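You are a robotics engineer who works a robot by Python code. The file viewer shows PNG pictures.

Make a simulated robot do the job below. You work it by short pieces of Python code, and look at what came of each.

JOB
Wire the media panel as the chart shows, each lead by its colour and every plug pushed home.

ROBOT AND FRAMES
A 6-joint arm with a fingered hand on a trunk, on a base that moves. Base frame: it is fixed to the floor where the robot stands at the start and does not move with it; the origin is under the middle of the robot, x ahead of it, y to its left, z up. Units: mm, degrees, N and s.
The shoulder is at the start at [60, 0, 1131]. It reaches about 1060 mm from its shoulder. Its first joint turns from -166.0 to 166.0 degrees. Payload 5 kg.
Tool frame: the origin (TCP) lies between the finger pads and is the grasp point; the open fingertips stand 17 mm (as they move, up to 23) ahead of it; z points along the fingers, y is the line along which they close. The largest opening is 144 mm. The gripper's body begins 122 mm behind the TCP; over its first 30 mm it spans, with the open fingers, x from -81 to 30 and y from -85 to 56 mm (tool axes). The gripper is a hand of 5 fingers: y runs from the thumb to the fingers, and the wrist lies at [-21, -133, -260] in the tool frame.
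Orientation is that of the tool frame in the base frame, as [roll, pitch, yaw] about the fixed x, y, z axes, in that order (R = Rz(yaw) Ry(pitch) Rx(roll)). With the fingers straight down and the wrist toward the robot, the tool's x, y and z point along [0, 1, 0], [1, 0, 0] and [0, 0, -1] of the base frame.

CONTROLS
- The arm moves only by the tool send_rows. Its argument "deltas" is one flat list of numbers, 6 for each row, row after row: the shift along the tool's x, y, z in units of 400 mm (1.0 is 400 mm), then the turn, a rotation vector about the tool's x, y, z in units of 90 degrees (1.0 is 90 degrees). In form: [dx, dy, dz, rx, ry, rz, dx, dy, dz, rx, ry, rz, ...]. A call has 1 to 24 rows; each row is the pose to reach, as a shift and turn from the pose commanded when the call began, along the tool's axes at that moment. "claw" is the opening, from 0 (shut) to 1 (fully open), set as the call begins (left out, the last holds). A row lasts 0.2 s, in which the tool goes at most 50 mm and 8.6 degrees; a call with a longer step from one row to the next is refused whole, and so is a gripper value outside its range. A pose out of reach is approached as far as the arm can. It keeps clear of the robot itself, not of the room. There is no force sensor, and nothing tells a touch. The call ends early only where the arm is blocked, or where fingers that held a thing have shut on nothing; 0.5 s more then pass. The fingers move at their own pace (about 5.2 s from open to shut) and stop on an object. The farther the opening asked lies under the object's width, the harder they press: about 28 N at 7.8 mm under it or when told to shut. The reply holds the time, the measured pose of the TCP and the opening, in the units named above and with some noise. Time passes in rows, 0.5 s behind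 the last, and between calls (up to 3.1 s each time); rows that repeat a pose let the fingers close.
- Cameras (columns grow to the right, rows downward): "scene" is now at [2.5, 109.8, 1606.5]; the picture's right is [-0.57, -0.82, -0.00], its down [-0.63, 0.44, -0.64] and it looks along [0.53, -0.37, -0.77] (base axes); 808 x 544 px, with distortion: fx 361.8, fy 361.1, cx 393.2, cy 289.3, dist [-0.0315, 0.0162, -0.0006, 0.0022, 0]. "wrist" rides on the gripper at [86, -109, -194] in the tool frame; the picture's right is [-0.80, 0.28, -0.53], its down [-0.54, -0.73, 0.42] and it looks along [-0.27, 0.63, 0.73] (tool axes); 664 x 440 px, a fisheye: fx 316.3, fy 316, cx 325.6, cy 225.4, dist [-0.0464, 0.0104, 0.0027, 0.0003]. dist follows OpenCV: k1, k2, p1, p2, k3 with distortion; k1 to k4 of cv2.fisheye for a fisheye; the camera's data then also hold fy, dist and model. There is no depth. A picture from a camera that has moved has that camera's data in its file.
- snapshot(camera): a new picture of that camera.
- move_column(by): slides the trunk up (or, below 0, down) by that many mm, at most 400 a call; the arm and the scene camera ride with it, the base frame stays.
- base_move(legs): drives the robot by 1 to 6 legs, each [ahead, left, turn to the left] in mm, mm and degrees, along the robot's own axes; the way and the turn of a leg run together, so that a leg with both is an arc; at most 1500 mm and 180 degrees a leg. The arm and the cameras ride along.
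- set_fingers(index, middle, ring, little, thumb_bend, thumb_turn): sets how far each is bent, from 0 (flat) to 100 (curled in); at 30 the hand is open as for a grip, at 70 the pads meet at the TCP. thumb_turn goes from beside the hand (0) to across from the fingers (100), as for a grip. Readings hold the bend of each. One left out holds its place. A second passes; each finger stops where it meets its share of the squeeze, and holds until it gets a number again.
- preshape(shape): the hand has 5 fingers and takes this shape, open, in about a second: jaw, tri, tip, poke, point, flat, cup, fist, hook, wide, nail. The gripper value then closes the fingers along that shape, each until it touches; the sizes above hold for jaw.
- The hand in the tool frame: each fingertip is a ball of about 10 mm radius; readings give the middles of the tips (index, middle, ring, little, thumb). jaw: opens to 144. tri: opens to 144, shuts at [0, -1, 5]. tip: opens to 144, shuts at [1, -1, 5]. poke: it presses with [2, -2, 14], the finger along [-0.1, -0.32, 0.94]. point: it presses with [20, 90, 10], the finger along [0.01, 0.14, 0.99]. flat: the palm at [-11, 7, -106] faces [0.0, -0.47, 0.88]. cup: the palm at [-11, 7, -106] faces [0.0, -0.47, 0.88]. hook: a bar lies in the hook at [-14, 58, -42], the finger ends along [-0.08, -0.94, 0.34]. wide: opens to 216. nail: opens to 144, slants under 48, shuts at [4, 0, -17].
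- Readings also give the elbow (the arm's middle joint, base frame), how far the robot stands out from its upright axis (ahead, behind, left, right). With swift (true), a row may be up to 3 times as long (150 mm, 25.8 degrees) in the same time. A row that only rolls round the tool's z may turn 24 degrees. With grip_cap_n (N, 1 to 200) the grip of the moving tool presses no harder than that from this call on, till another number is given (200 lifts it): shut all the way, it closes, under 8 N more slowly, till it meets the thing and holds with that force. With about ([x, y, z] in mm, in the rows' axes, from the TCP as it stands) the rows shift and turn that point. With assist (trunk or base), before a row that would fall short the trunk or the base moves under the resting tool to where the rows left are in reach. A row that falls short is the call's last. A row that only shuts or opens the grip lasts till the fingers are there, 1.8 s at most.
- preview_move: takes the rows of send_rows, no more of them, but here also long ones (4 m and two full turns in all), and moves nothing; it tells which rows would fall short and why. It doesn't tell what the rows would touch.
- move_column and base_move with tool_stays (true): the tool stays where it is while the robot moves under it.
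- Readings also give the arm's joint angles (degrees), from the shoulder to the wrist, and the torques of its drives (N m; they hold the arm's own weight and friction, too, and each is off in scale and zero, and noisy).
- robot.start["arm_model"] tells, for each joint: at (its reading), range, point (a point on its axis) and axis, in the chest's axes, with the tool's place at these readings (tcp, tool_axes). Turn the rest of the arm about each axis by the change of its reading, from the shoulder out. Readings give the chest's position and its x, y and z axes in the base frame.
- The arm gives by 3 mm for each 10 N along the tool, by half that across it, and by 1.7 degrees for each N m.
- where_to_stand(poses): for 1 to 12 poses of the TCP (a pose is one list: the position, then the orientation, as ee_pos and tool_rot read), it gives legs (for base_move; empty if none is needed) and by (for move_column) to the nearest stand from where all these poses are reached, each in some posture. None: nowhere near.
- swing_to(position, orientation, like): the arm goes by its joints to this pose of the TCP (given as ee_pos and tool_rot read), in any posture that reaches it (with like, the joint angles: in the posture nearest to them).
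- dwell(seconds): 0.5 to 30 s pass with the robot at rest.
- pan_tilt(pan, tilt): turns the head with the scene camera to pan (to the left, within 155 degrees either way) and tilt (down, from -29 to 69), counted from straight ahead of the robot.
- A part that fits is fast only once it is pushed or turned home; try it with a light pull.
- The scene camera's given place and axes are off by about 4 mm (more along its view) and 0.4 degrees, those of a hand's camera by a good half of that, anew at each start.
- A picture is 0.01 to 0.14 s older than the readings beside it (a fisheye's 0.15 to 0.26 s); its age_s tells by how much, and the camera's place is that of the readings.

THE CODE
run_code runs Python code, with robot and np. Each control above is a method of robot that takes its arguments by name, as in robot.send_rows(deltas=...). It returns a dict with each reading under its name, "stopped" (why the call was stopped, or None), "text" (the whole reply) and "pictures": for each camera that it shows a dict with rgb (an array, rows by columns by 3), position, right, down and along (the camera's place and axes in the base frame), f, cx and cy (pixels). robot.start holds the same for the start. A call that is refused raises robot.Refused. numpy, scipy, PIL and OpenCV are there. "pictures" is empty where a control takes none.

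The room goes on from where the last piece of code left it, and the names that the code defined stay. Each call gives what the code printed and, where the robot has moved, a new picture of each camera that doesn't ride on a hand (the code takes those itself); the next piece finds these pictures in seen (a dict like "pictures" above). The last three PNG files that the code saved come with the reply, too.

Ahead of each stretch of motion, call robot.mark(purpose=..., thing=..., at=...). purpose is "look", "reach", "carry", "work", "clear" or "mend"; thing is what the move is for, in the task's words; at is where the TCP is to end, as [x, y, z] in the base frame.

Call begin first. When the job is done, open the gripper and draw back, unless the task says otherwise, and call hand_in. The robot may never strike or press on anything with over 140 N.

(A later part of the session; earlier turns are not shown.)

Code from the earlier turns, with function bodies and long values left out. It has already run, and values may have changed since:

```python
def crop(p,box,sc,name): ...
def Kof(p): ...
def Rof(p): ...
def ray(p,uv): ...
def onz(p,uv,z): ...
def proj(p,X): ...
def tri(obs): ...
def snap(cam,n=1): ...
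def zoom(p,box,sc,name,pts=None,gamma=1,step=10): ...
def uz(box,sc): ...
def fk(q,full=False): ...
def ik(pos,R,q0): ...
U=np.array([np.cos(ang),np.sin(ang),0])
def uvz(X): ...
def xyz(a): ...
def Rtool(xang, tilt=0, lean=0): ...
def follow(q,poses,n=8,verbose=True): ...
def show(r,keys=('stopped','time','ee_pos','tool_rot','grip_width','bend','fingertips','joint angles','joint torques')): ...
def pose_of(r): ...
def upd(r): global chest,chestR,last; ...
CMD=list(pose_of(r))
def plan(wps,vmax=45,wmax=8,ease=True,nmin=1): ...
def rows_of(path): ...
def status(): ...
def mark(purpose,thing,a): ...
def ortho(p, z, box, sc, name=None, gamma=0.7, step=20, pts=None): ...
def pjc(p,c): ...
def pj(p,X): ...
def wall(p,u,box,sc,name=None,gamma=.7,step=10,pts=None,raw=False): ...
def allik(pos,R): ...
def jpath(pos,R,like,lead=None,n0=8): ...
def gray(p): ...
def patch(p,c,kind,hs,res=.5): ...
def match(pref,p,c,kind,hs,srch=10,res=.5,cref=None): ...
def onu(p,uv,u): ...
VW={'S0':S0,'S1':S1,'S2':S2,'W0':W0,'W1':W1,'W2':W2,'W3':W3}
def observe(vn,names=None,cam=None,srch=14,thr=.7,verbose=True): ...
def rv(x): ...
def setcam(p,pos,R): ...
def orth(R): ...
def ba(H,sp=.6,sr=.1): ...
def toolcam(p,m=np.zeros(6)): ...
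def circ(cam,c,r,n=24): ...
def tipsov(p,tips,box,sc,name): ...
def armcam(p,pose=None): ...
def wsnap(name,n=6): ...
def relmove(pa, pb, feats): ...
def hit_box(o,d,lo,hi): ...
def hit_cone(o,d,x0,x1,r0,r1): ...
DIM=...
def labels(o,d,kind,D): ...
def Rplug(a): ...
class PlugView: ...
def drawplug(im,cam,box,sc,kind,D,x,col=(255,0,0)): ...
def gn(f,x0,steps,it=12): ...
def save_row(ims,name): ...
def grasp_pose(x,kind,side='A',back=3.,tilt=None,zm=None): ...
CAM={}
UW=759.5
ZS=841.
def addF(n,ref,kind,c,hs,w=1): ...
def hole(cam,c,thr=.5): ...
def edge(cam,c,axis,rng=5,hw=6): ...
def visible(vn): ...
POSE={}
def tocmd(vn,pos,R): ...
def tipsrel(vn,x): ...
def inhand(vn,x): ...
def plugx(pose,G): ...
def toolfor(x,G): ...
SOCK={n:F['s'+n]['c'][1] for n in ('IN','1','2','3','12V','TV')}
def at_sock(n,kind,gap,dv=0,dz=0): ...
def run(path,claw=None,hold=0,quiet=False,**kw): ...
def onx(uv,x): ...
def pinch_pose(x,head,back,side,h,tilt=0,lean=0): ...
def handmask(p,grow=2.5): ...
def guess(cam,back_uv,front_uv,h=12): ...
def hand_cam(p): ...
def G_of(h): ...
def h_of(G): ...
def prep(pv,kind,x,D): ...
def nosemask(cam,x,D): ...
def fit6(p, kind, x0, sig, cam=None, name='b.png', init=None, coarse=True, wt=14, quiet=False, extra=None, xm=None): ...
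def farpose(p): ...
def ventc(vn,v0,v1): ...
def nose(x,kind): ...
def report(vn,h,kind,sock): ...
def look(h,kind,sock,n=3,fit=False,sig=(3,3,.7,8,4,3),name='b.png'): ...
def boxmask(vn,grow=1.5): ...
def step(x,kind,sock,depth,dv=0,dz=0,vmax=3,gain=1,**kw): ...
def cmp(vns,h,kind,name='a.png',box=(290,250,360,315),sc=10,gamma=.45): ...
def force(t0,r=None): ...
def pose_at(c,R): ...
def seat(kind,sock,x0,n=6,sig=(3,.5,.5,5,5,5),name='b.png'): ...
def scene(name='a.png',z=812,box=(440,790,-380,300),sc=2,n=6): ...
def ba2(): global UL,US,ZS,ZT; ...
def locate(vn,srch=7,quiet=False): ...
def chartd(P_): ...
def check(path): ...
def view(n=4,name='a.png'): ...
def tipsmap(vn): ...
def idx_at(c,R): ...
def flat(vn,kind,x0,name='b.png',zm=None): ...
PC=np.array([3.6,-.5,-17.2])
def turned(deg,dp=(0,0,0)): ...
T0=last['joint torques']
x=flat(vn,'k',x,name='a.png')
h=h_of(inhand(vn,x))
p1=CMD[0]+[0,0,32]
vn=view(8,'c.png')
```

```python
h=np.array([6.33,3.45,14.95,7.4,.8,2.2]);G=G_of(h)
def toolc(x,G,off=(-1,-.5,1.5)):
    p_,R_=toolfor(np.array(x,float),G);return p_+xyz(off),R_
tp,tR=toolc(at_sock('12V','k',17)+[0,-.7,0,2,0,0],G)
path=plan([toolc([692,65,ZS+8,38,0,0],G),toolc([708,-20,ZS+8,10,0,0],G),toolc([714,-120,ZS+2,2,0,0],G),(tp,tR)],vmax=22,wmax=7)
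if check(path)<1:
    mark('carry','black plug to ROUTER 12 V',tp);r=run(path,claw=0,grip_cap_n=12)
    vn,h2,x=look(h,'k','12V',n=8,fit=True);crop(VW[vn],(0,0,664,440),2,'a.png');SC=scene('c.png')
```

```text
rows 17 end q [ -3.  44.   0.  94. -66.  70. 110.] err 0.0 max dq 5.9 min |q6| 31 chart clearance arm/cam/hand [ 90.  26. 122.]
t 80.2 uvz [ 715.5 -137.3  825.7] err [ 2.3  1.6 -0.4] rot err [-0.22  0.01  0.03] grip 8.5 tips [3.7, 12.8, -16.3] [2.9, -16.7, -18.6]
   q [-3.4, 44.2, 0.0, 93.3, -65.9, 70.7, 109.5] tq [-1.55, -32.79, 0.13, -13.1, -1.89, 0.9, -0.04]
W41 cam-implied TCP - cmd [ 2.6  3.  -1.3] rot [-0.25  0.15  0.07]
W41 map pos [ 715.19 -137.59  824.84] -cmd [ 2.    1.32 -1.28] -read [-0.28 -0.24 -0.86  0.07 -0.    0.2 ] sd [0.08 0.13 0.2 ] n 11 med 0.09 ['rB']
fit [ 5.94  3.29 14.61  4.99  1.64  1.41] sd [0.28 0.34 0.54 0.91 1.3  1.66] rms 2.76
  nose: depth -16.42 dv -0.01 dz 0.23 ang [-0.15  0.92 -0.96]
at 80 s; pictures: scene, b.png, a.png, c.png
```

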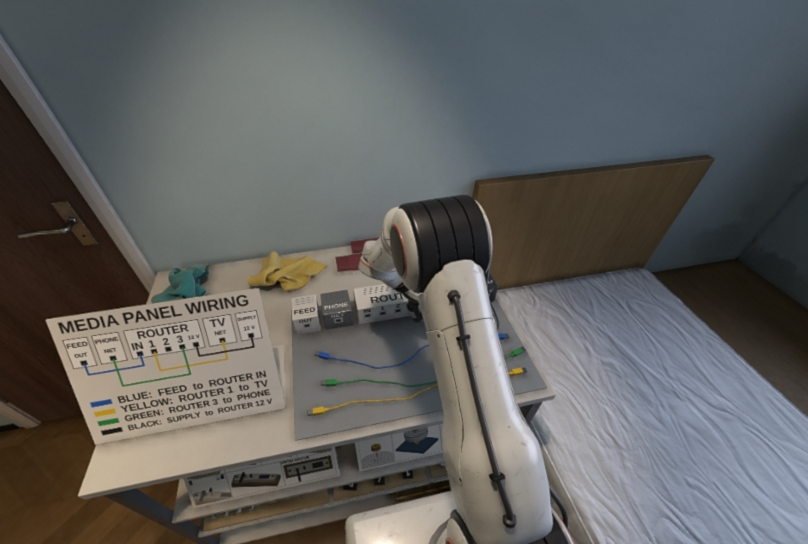

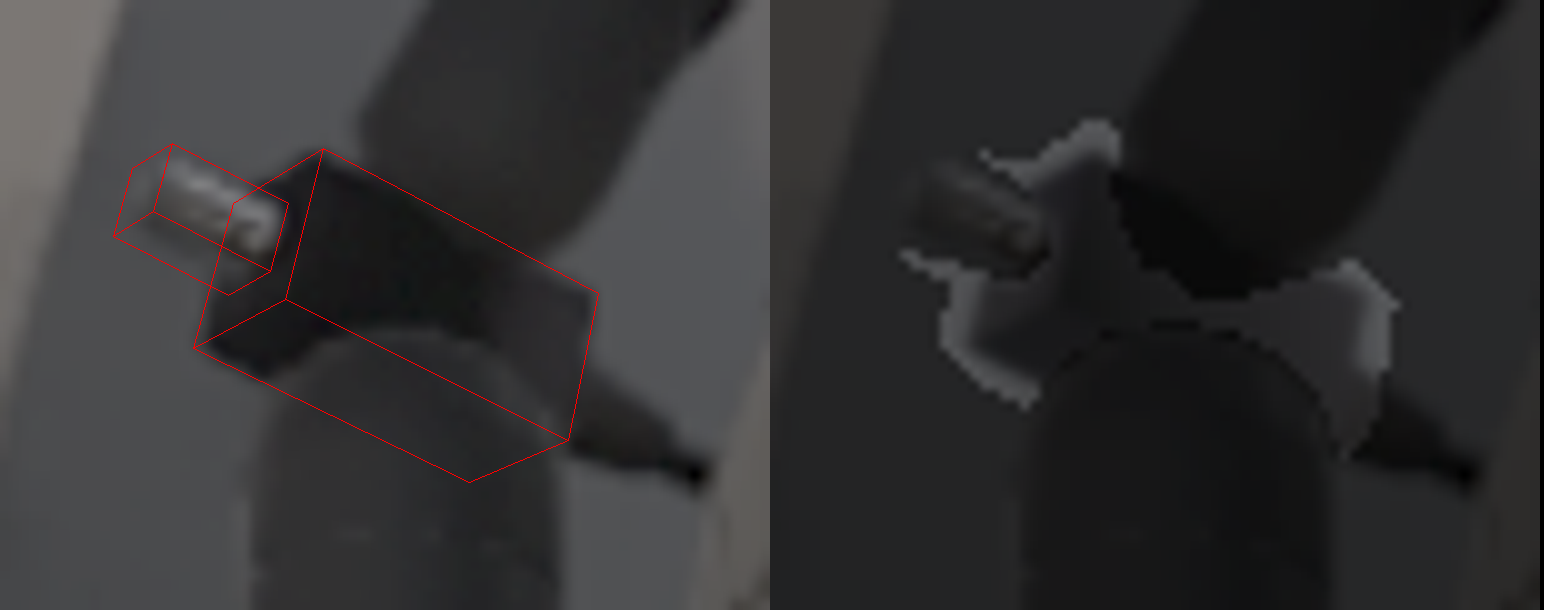

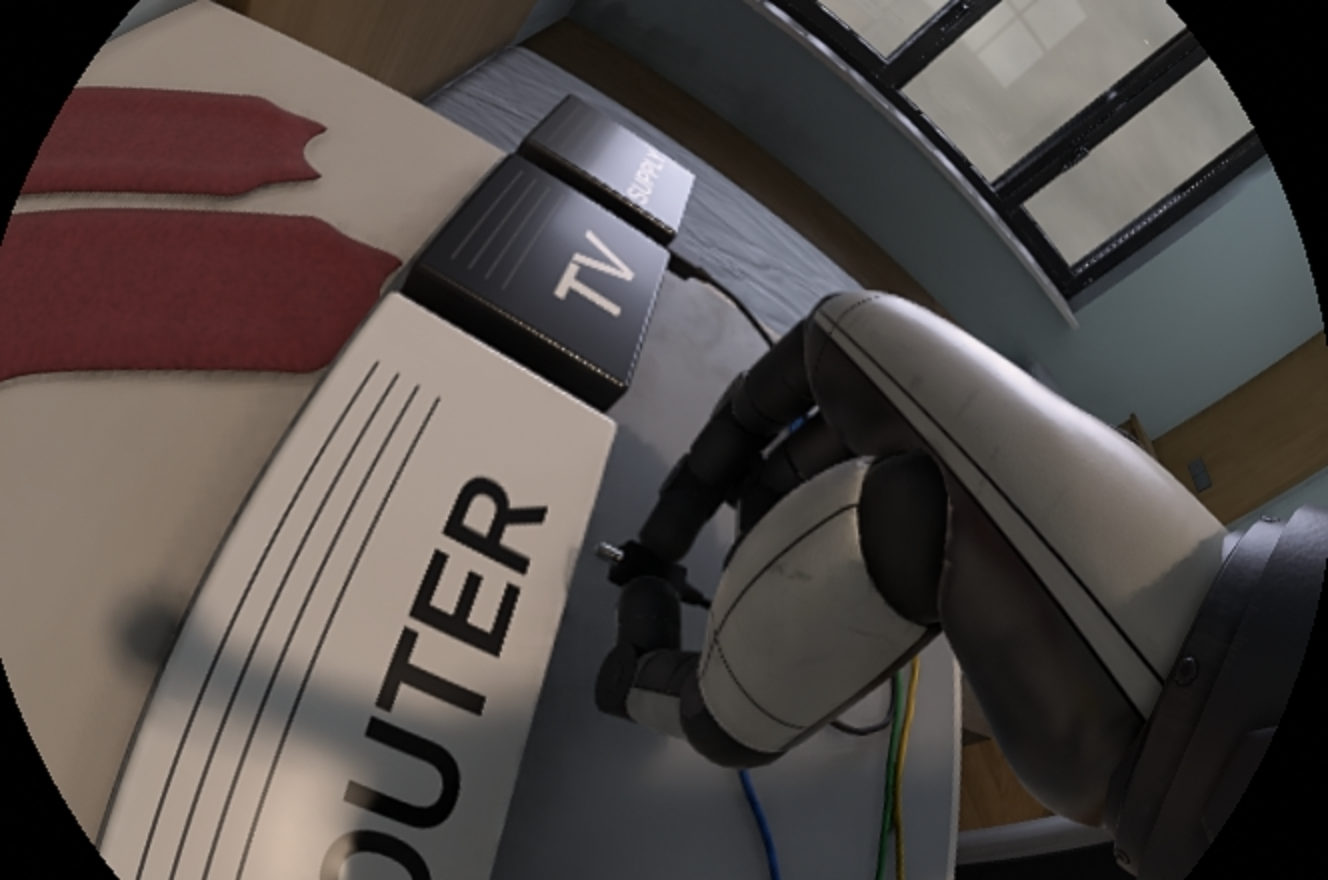

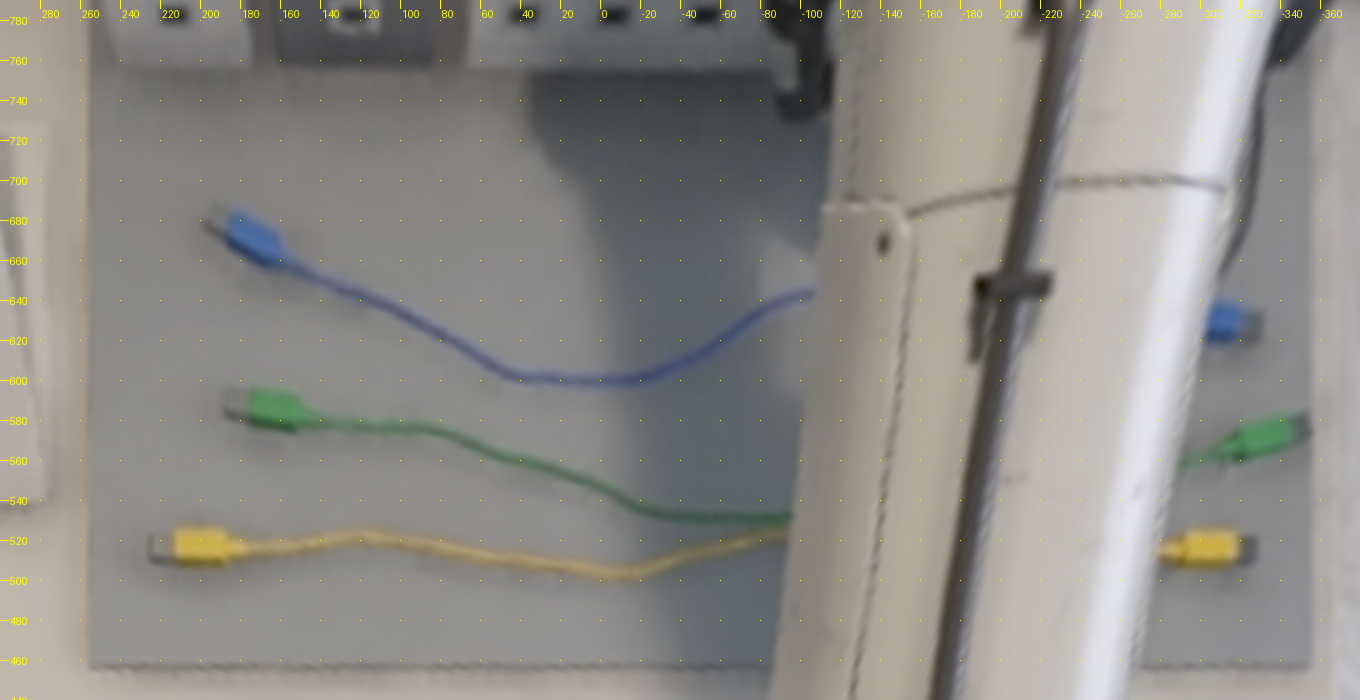

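```python
h=h2;VH=vn
mark('work','black plug into ROUTER 12 V',CMD[0]+23*U);step(x,'k','12V',-2,vmax=5)
T0=last['joint torques'];vn,_,x=look(h,'k','12V')
```

```text
step [14.42  0.01 -0.23]
t 81.2 uvz [ 729.5 -137.6  825.8] err [ 1.9  1.3 -0.1] rot err [-0.3   0.22  0.03] grip 8.5 tips [3.7, 12.8, -16.3] [2.9, -16.7, -18.6]
   q [-3.2, 46.0, 0.0, 89.9, -65.8, 72.0, 107.7] tq [-0.91, -33.02, 0.08, -13.89, -1.84, 0.8, -0.04]
W42 cam-implied TCP - cmd [ 2.   1.9 -0.3] rot [-0.16  0.31  0.1 ]
W42 map pos [ 729.33 -137.6   825.8 ] -cmd [ 1.72  1.3  -0.09] -read [-0.22  0.04 -0.    0.03 -0.27  0.26] sd [0.08 0.12 0.18] n 10 med 0.04 ['rB']
  nose: depth -2.30 dv 0.04 dz 1.21 ang [-0.09  0.98 -1.09]
at 81 s; pictures: scene
```

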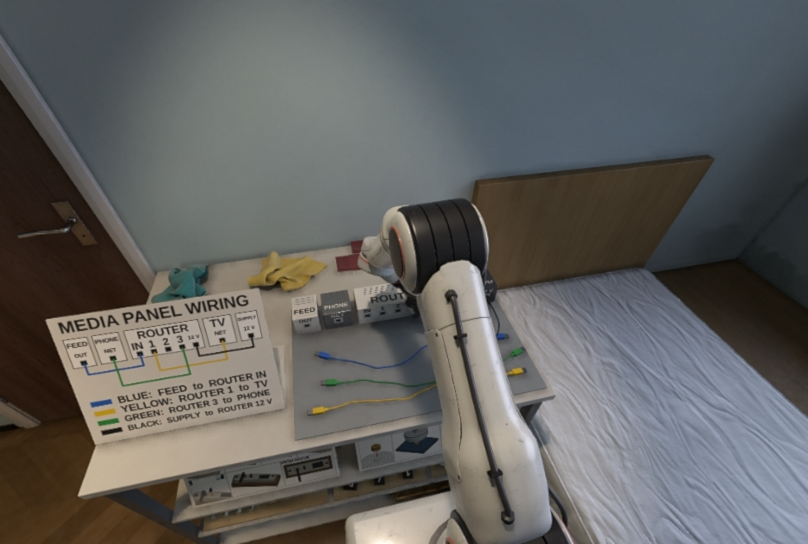

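```python
def enter(x,kind,sock,depth,dv=0,dz=0,vmax=2.5,**kw):
    n=nose(x,kind);d=np.array([UW+depth-n[0],SOCK[sock]+dv-n[1],ZS+dz-n[2]]);d1=d.copy();d1[0]=max(0,UW-1.3-n[0]);print('enter',d)
    k=int(np.ceil((d[0]-d1[0])/vmax));return run([(CMD[0]+xyz(d1+(d-d1)*i/k),CMD[1]) for i in range(k+1)],**kw)
T0=last['joint torques'];enter(x,'k','12V',2.5);print('F',force(T0))
vn,_,x=look(h,'k','12V');cmp([VH,vn],h,'k')
```

```text
enter [ 4.8  -0.04 -1.21]
t 82.0 uvz [ 732.  -137.3  823.8] err [-0.4  1.6 -0.9] rot err [-0.31  0.12 -0.07] grip 8.4 tips [3.7, 12.8, -16.3] [2.9, -16.7, -18.6]
   q [-3.2, 46.6, 0.0, 89.1, -65.7, 72.2, 107.4] tq [-1.61, -34.14, 0.36, -14.38, -2.06, 0.22, 0.06]
F [ 2.01  0.61 -0.11]
W43 cam-implied TCP - cmd [ 1.1  1.9 -1.9] rot [-0.13  0.18  0.24]
W43 map pos [ 732.01 -137.88  823.64] -cmd [-0.38  1.06 -1.04] -read [ 0.04 -0.56 -0.16  0.02 -0.17  0.34] sd [0.09 0.12 0.17] n 10 med 0.06 ['rB']
  nose: depth 0.39 dv -0.24 dz -0.95 ang [-0.1   0.98 -1.11]
at 82 s; pictures: scene, a.png
```

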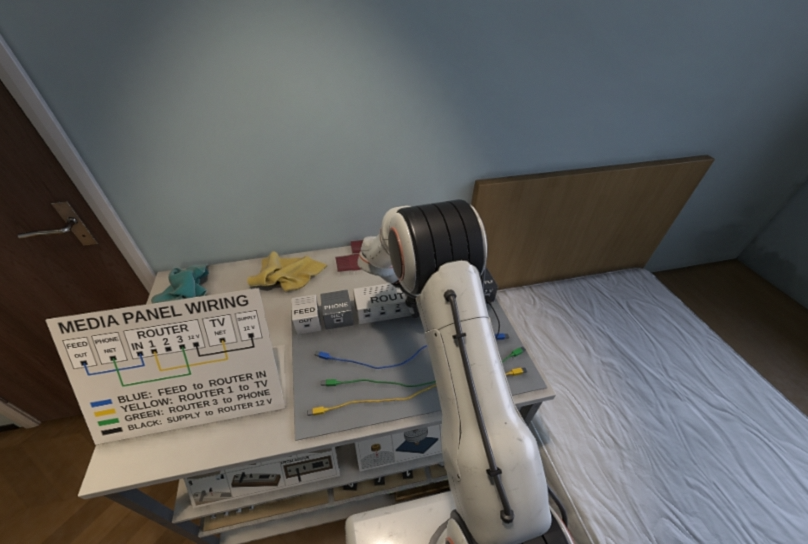

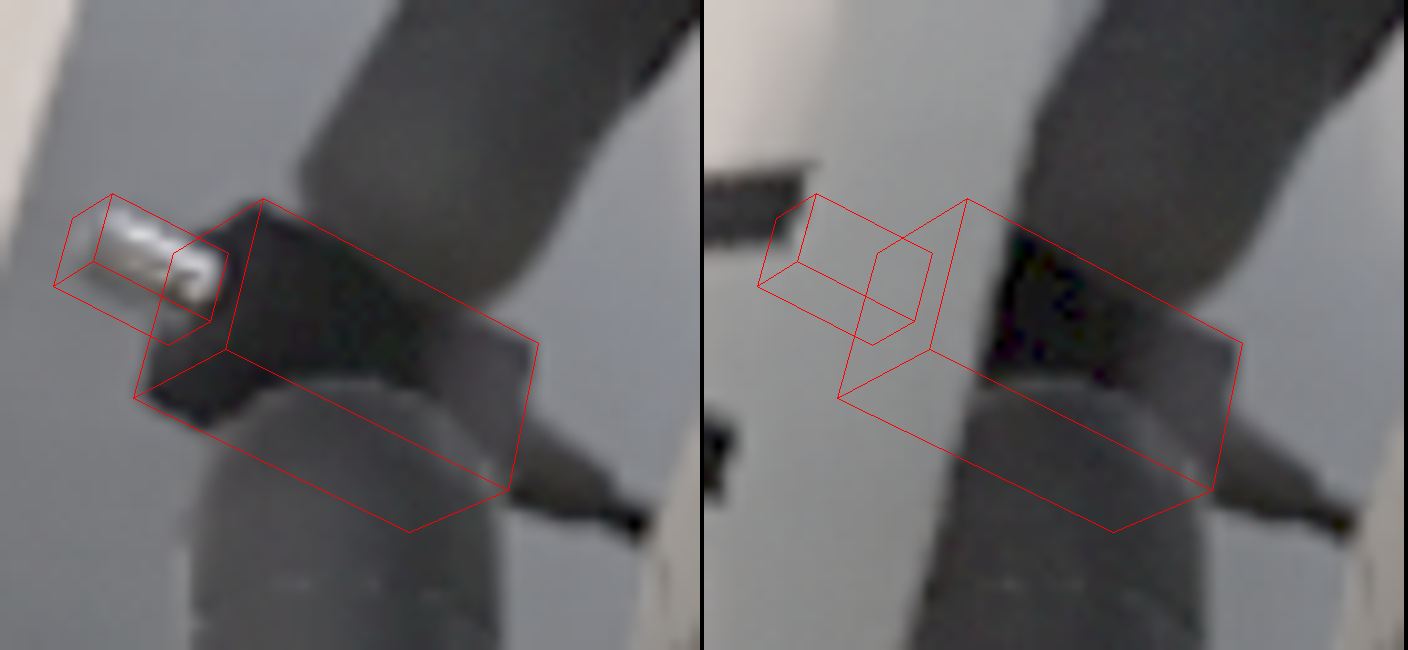

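```python
r=run([(CMD[0]+xyz((0,.2,.9)),CMD[1]),(CMD[0]+xyz((2.5,.3,.9)),CMD[1])]);print('F',force(T0))
vn,_,x=look(h,'k','12V');cmp([VH,vn],h,'k')
```

```text
t 82.7 uvz [ 735.3 -137.8  825.6] err [0.4 0.8 0. ] rot err [-0.31  0.02 -0.17] grip 8.1 tips [3.7, 12.8, -16.3] [2.3, -15.7, -18.4]
   q [-3.2, 46.8, 0.0, 88.6, -65.7, 72.5, 107.1] tq [-2.12, -34.82, 0.05, -17.2, -2.43, -0.83, 0.19]
F [ 6.86  0.77 -0.74]
W44 cam-implied TCP - cmd [ 1.2  1.2 -1.7] rot [-0.15  0.19  0.14]
W44 map pos [ 733.2  -137.88  824.36] -cmd [-1.7   0.75 -1.22] -read [-2.13 -0.04 -1.24  0.04 -0.15  0.38] sd [0.09 0.12 0.17] n 10 med 0.06 ['rB']
  nose: depth 1.56 dv -0.28 dz -0.19 ang [-0.16  1.06 -1.1 ]
at 83 s; pictures: scene, a.png
```

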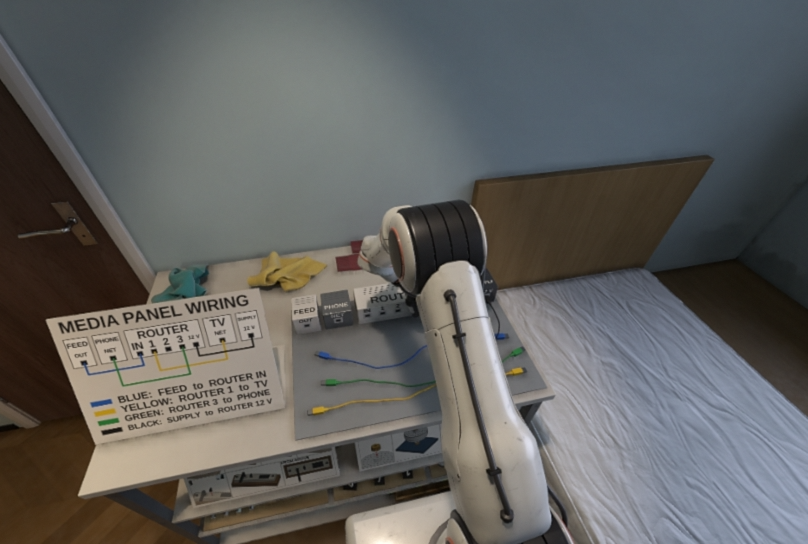

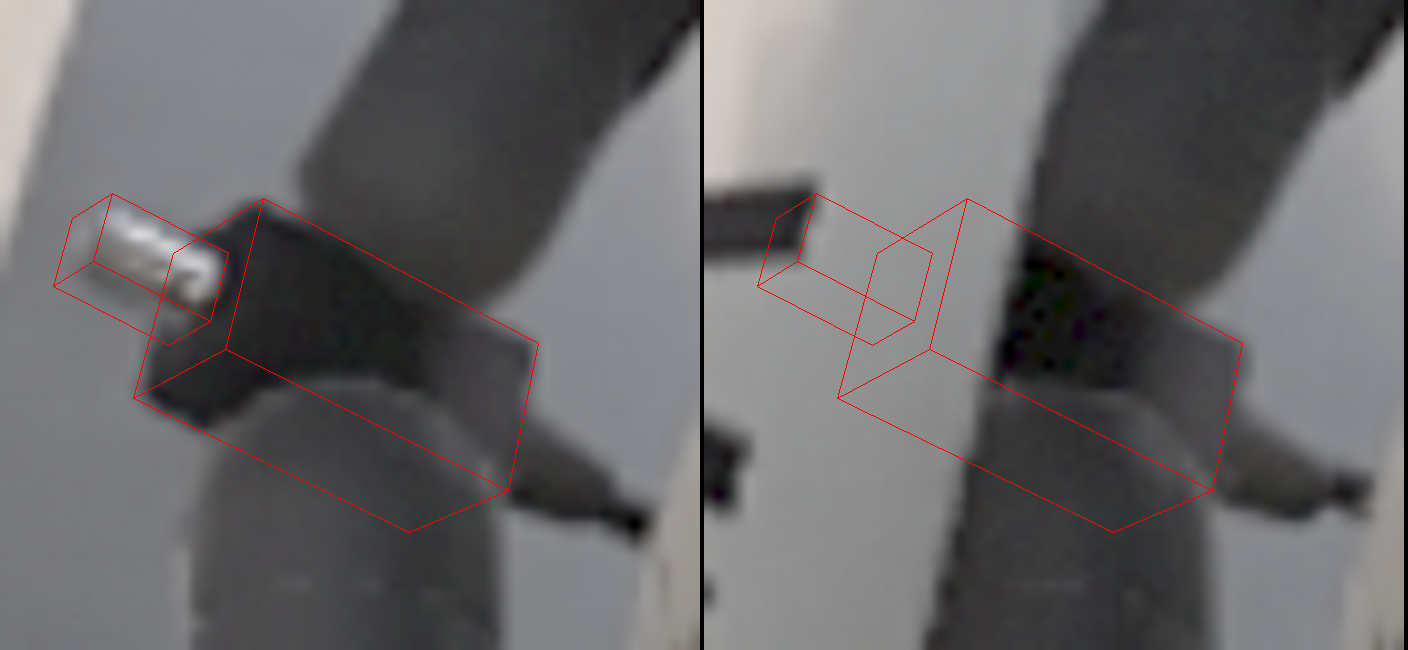

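```python
r=run([(CMD[0]+xyz((-4,0,0)),CMD[1]),(CMD[0]+xyz((-4.5,.6,.8)),CMD[1])]);print('F',force(T0))
vn,_,x=look(h,'k','12V',n=6);cmp([VH,vn],h,'k')
```

```text
t 83.4 uvz [ 732.3 -137.2  825. ] err [ 1.9  0.8 -1.4] rot err [-0.22 -0.09 -0.07] grip 8.1 tips [3.7, 12.8, -16.3] [3.1, -17.4, -17.4]
   q [-3.2, 46.3, 0.0, 89.5, -65.8, 72.0, 107.6] tq [-0.76, -32.86, -0.25, -14.08, -1.73, 0.92, -0.12]
F [-0.43  0.03  0.28]
W45 cam-implied TCP - cmd [ 2.4  1.6 -1.4] rot [-0.16  0.06  0.05]
W45 map pos [ 732.62 -138.09  824.65] -cmd [ 2.22 -0.05 -1.73] -read [ 0.36 -0.87 -0.35 -0.04 -0.17  0.41] sd [0.09 0.12 0.18] n 10 med 0.06 ['rB']
  nose: depth 0.94 dv -0.43 dz 0.17 ang [-0.03  1.2  -1.09]
at 83 s; pictures: scene, a.png
```

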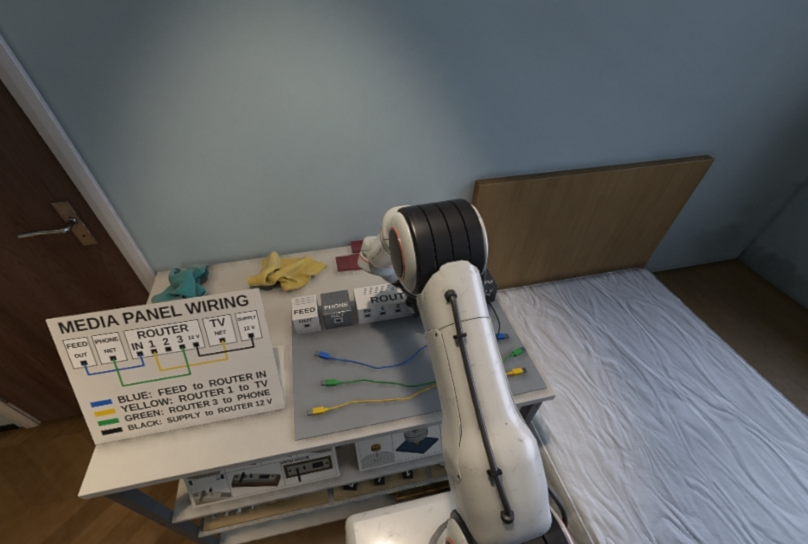

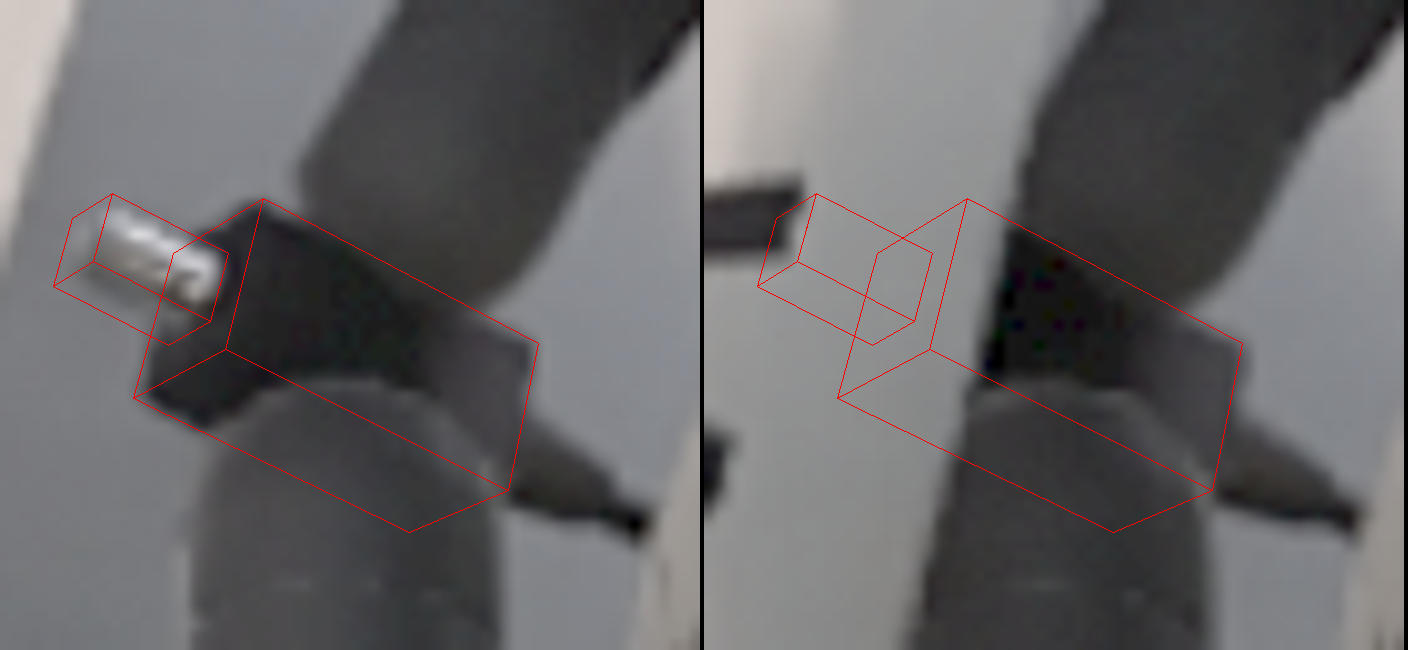

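```python
h=h+[-.7,0,0,0,0,0]
r=run([(CMD[0]+xyz((-2,1.0,0)),CMD[1])]);print('F',force(T0))
vn,_,x=look(h,'k','12V',n=6);cmp([VH,vn],h,'k')
```

```text
t 84.0 uvz [ 730.5 -137.1  826.1] err [ 2.1 -0.  -0.3] rot err [-0.22  0.01 -0.07] grip 8.1 tips [3.7, 12.8, -16.3] [3.1, -17.4, -17.4]
   q [-3.3, 45.9, 0.0, 90.1, -65.8, 71.9, 107.9] tq [-0.98, -33.51, 0.35, -13.82, -1.87, 0.7, -0.01]
F [0.22 0.08 0.13]
W46 cam-implied TCP - cmd [ 1.6  1.2 -1.8] rot [-0.23  0.15  0.27]
W46 map pos [ 730.11 -137.15  825.15] -cmd [ 1.71 -0.11 -1.23] -read [-0.4  -0.06 -0.95 -0.06 -0.2   0.33] sd [0.09 0.12 0.18] n 10 med 0.05 ['rB']
  nose: depth -2.24 dv 0.54 dz 0.63 ang [-0.12  1.12 -1.09]
at 84 s; pictures: scene, a.png
```

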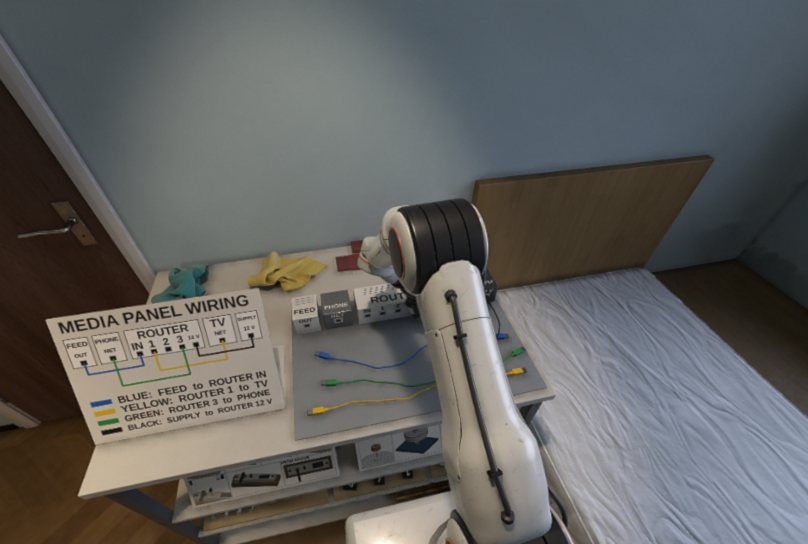

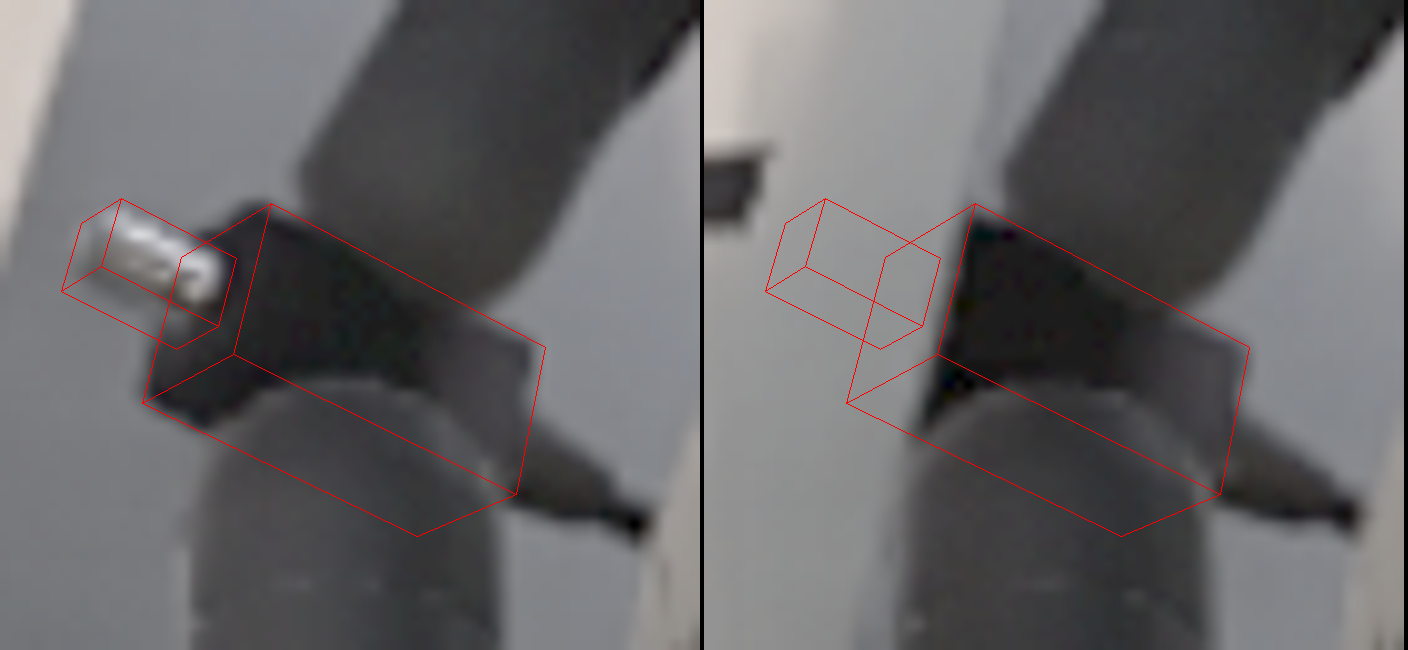

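```python
r=run(plan([(CMD[0]+xyz((7,-.4,0)),CMD[1])],vmax=2.4,ease=False));print('F',force(T0))
vn,_,x=look(h,'k','12V',n=6);cmp([VH,vn],h,'k')
```

```text
t 84.8 uvz [ 734.6 -137.   825.2] err [-0.8  0.4 -1.2] rot err [-0.21  0.11 -0.27] grip 8.1 tips [3.7, 12.8, -16.3] [2.2, -15.7, -18.4]
   q [-3.2, 46.8, 0.0, 88.5, -65.7, 72.6, 107.1] tq [-1.51, -34.85, 0.44, -16.38, -2.42, -0.65, 0.13]
F [ 5.86  0.03 -0.9 ]
W47 cam-implied TCP - cmd [ 0.5  0.3 -2. ] rot [-0.28  0.14  0.08]
W47 map pos [ 733.61 -137.53  825.22] -cmd [-1.79 -0.09 -1.16] -read [-1.02 -0.5   0.02 -0.06 -0.15  0.43] sd [0.09 0.12 0.17] n 10 med 0.06 ['rB']
  nose: depth 1.30 dv 0.11 dz 0.63 ang [-0.22  0.97 -1.09]
at 85 s; pictures: scene, a.png
```

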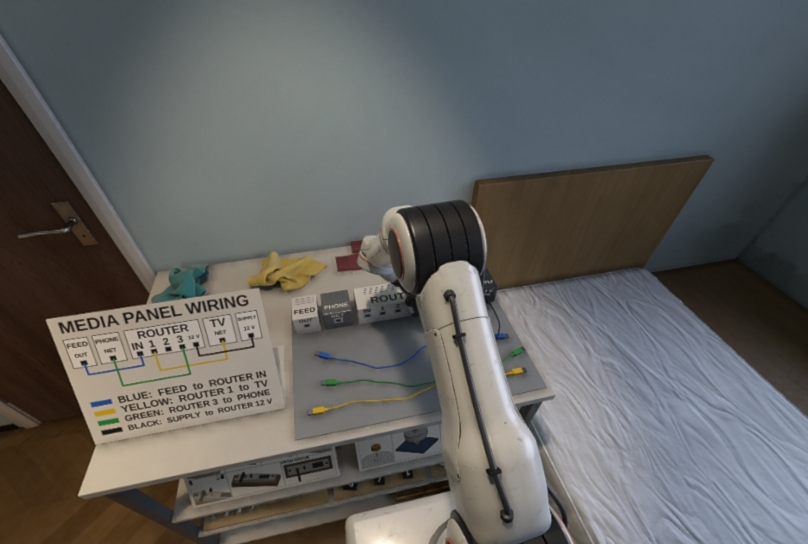

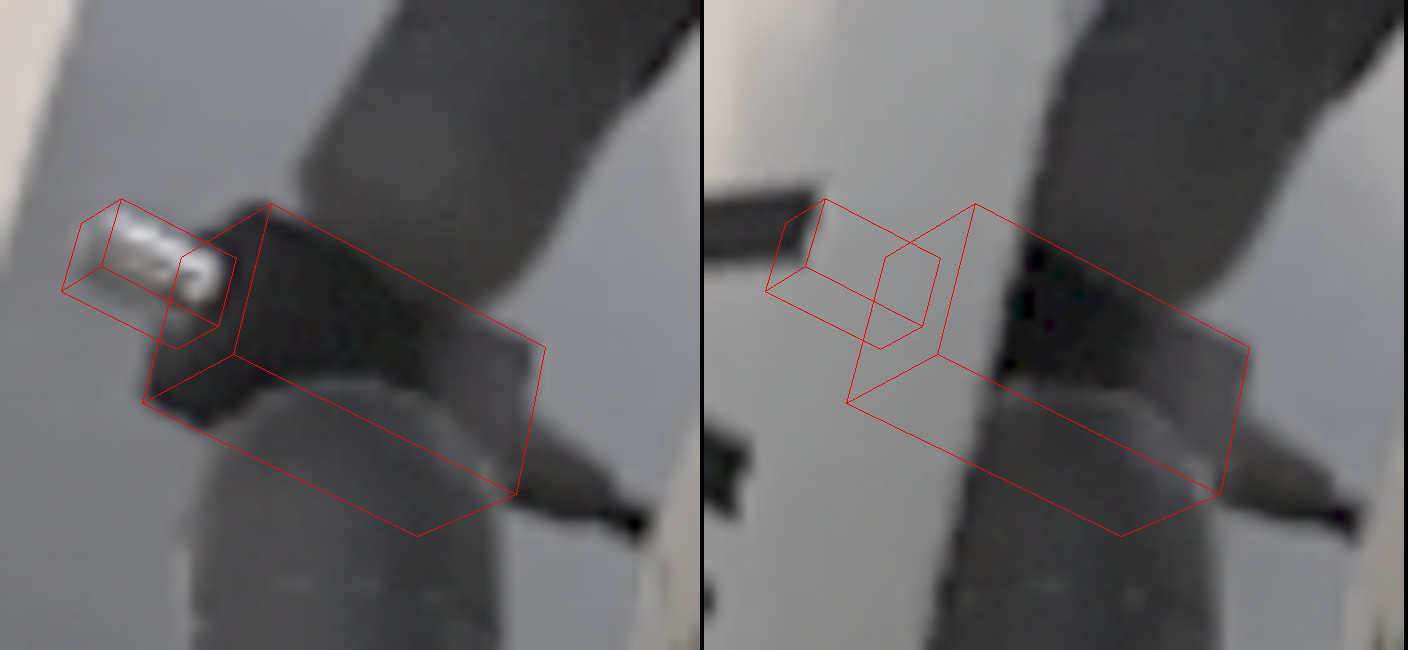

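```python
r=run([(CMD[0],CMD[1])]+plan([(CMD[0]+xyz((4.5,.3,0)),CMD[1])],vmax=1.6,ease=False),claw=0,grip_cap_n=22);print('F',force(T0))
vn,_,x=look(h,'k','12V',n=6);cmp([VH,vn],h,'k')
```

```text
t 86.0 uvz [ 739.3 -135.3  826.1] err [-0.6  1.8 -0.3] rot err [-0.13 -0.1  -0.17] grip 6.8 tips [3.9, 13.1, -14.9] [0.9, -16.1, -18.8]
   q [-3.3, 47.3, 0.0, 87.5, -65.6, 73.0, 106.6] tq [-1.41, -34.1, 0.44, -17.6, -2.53, -0.9, 0.09]
F [ 7.42 -0.28 -1.58]
W48 cam-implied TCP - cmd [0.7 1.1 0.1] rot [-0.17  0.13  0.06]
W48 map pos [ 738.86 -136.96  825.42] -cmd [-1.04  0.18 -0.96] -read [-0.46 -1.67 -0.68 -0.14 -0.08  0.29] sd [0.09 0.12 0.17] n 9 med 0.07 ['rB']
  nose: depth 6.51 dv 0.66 dz 0.90 ang [-0.26  1.12 -1.09]
at 86 s; pictures: scene, a.png
```

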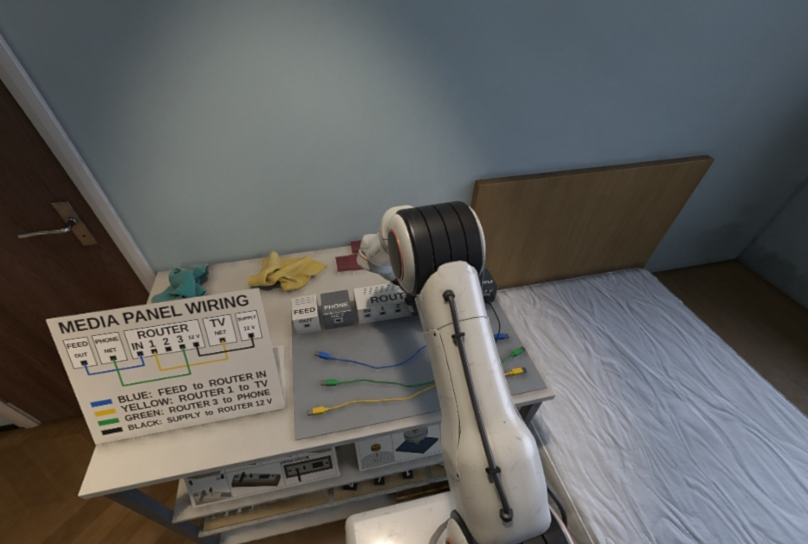

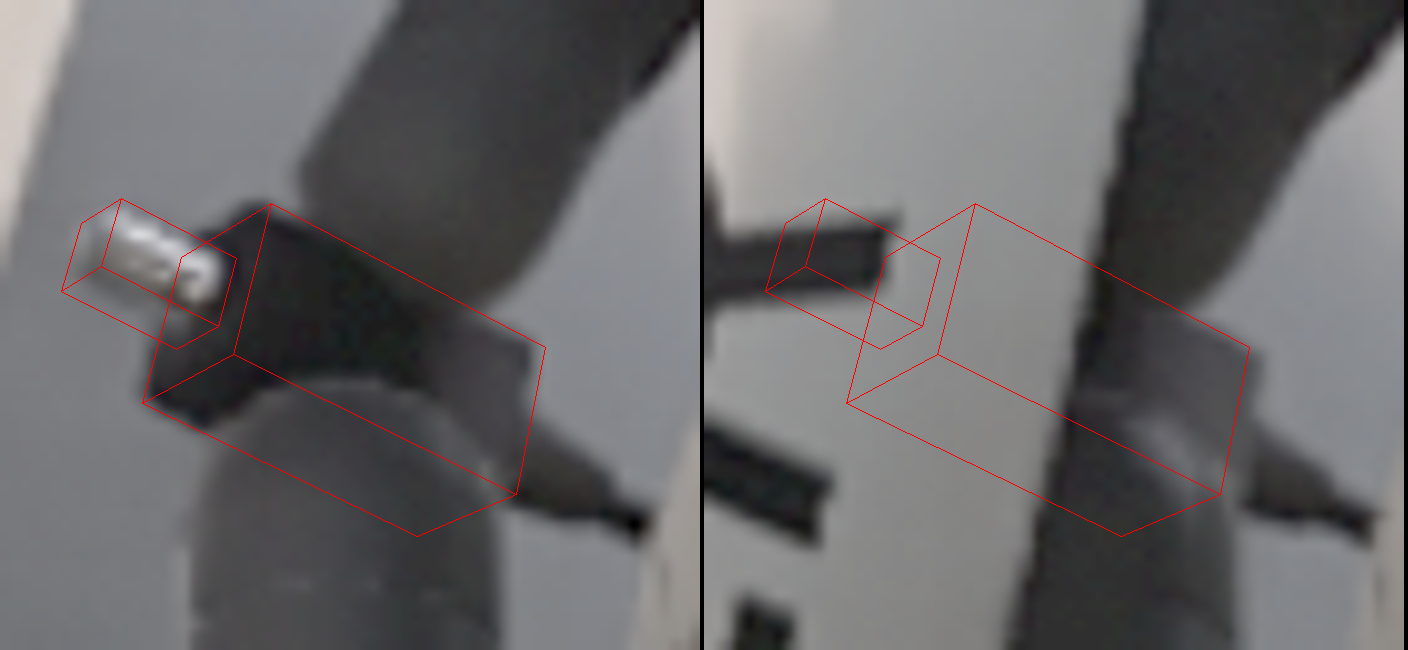

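```python
def regrip(vn,kind,sock,gap,head=0,tilt=18,up=1.0,op=20):
    global PC
    PC=np.array([4.0,-1.5,-17.3]);D=DIM[kind]
    pm,Rm=POSE[vn];tp,tR=pose_at((UW-gap-D['L']-8,SOCK[sock],ZS+up),Rtool(head,tilt,2))
    off=uvz(VW[vn]['cmd'][0]-pm);relax=-(off[0]+.8)*U;off[0]=-1.2
    p0=(CMD[0]+relax,CMD[1]);save=CMD[0].copy();CMD[0]=p0[0];path=plan([(tp+xyz(off),tR@Rm.T@VW[vn]['cmd'][1])],vmax=6,wmax=5);CMD[0]=save
    run([p0,p0]+path,claw=op/144)
    x0=at_sock(sock,kind,gap-D['nl']);return seat(kind,sock,x0)
r=run([turned(1.5,(2,0,0))]);print('F',force(T0));vn=view(2,None)
vn,x=regrip(vn,'k','12V',3)
ortho(CAM[vn],ZS,(700,780,-175,-70),8,'c.png',gamma=.5,step=10)
```

```text
t 86.6 uvz [ 738.8 -136.4  825.7] err [-3.2  0.8 -0.7] rot err [-0.22  0.01 -0.47] grip 6.9 tips [3.9, 13.1, -14.9] [0.2, -15.9, -17.4]
   q [-3.2, 47.0, 0.0, 88.0, -65.9, 72.0, 106.3] tq [-1.88, -35.32, 0.06, -18.04, -2.72, -1.42, 0.27]
F [ 9.35  0.03 -1.66]
W49 cam-implied TCP - cmd [-0.4  0.  -0.2] rot [-0.11  0.03 -0.17]
W49 map pos [ 739.59 -136.98  825.41] -cmd [-2.33  0.25 -0.97] -read [ 0.83 -0.55 -0.29 -0.06 -0.17 -0.13] sd [0.09 0.12 0.17] n 10 med 0.07 ['rB']
t 88.4 uvz [ 726.4 -135.9  822.5] err [ 1.5  0.8 -1.2] rot err [-0.06  0.3  -0.01] grip 21.0 tips [4.2, 21.2, -15.4] [3.1, -22.6, -18.2]
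   q [-3.4, 37.5, 0.0, 110.5, -84.5, 49.1, 145.6] tq [-1.34, -29.94, 0.26, -12.01, -1.29, 1.41, -0.22]
W50 cam-implied TCP - cmd [ 3.1  1.2 -1.5] rot [-0.02  0.42  0.26]
W50 map pos [ 726.07 -136.2   822.38] -cmd [ 1.22  0.46 -1.33] -read [-0.32 -0.33 -0.12 -0.   -0.24  0.16] sd [0.1  0.09 0.19] n 16 med 0.05 ['rB']
fit [ 742.1  -134.03  839.37    0.05    0.58   -2.05] sd [0.2  0.25 0.4  1.23 2.   0.78] rms 2.12
  GAP 5.40
tips in plug frame [[-16.5, -22.8, -1.0], [-18.9, 21.0, 1.4]]
at 88 s; pictures: scene, b.png, c.png
```

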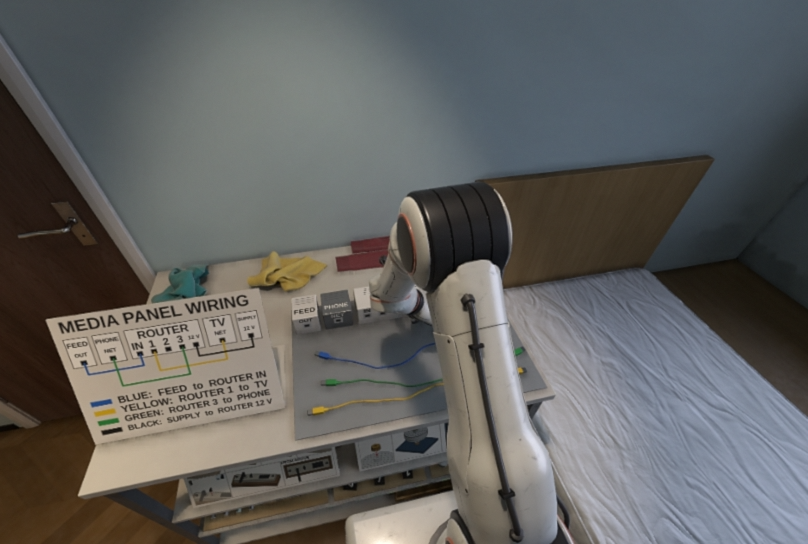

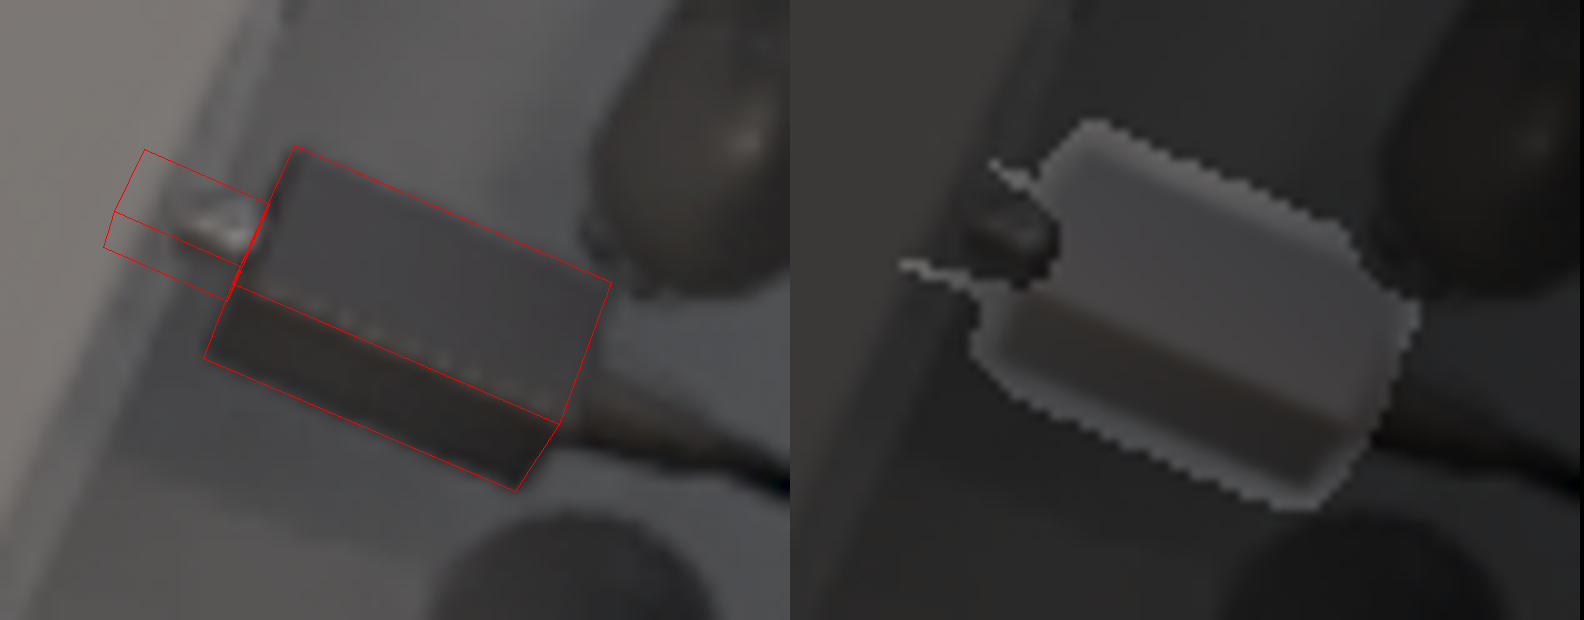

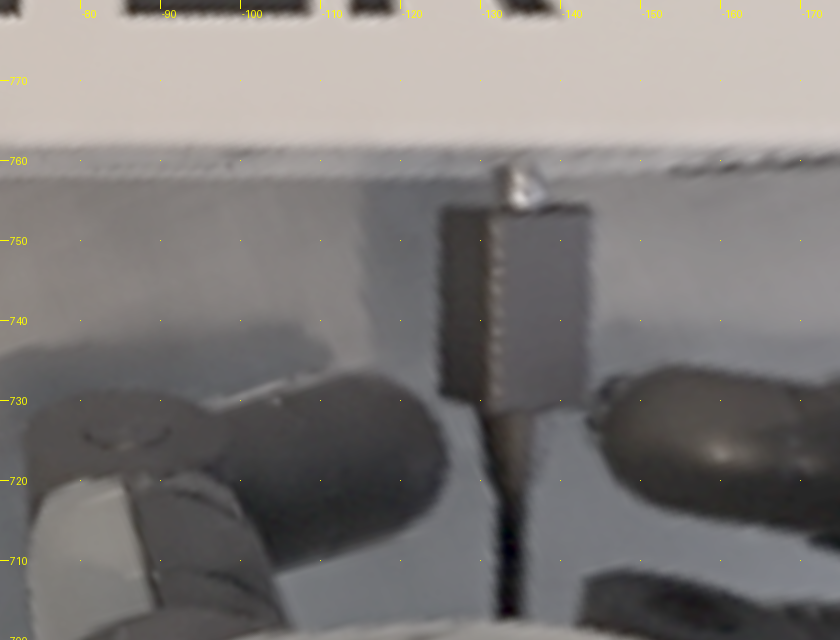

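```python
def press(vn,kind,sock,x,over=10.,sgn=1):
    global T0
    D=DIM[kind];t=tipsmap(vn).mean(0);d=np.array([x[0]-D['L']/2-8-t[0],x[1]-t[1],x[2]+.5-t[2]]);d[1:]*=.6;print('adjust',d)
    T0=last['joint torques'];p1=(CMD[0]+xyz(d),CMD[1])
    run([p1,p1],claw=0,grip_cap_n=200);print('F',force(T0))
    tr=UW-x[0]-D['L']/2-1
    run(plan([(CMD[0]+xyz((tr+over,sgn*.16*over,0)),CMD[1])],vmax=2.5,ease=False));print('F',force(T0))
    return seat(kind,sock,at_sock(sock,kind,1-D['nl']))
vn,x=press(vn,'k','12V',x)
ortho(CAM[vn],ZS,(700,780,-175,-70),8,'c.png',gamma=.5,step=10)
```

```text
adjust [-2.3   0.54  0.25]
t 89.3 uvz [ 723.9 -135.3  822.9] err [ 1.3  0.9 -1.1] rot err [-0.06  0.3  -0.01] grip 7.6 tips [4.3, 13.2, -15.2] [2.2, -15.2, -18.1]
   q [-3.5, 37.1, 0.0, 111.1, -84.5, 49.2, 145.8] tq [-1.74, -28.53, 0.6, -12.89, -1.5, 1.34, -0.1]
F [ 1.99 -0.29 -1.52]
t 90.9 uvz [ 728.8 -137.8  822.2] err [-8.1 -3.2 -1.8] rot err [ 0.04 -0.19 -0.68] grip 3.2 tips [5.8, 9.9, -17.5] [2.4, -13.2, -17.9]
   q [-3.5, 38.1, 0.0, 109.7, -84.2, 49.6, 145.8] tq [-5.59, -33.69, 0.03, -23.05, -3.86, -2.95, 0.29]
F [23.72  2.93 -6.82]
W51 cam-implied TCP - cmd [-5.5 -0.9 -1.8] rot [ 0.17 -0.23 -0.6 ]
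W51 map pos [ 728.77 -137.04  822.01] -cmd [-8.17 -2.51 -1.95] -read [-0.08  0.73 -0.19 -0.18 -0.03  0.25] sd [0.1  0.13 0.22] n 16 med 0.08 []
fit [ 746.43 -133.94  839.18   -0.31    3.01  -15.24] sd [0.11 0.19 0.24 0.42 0.47 1.09] rms 2.08
  GAP 1.07
tips in plug frame [[-17.4, -12.6, -0.8], [-21.0, 9.9, 4.0]]
at 91 s; pictures: scene, b.png, c.png
```

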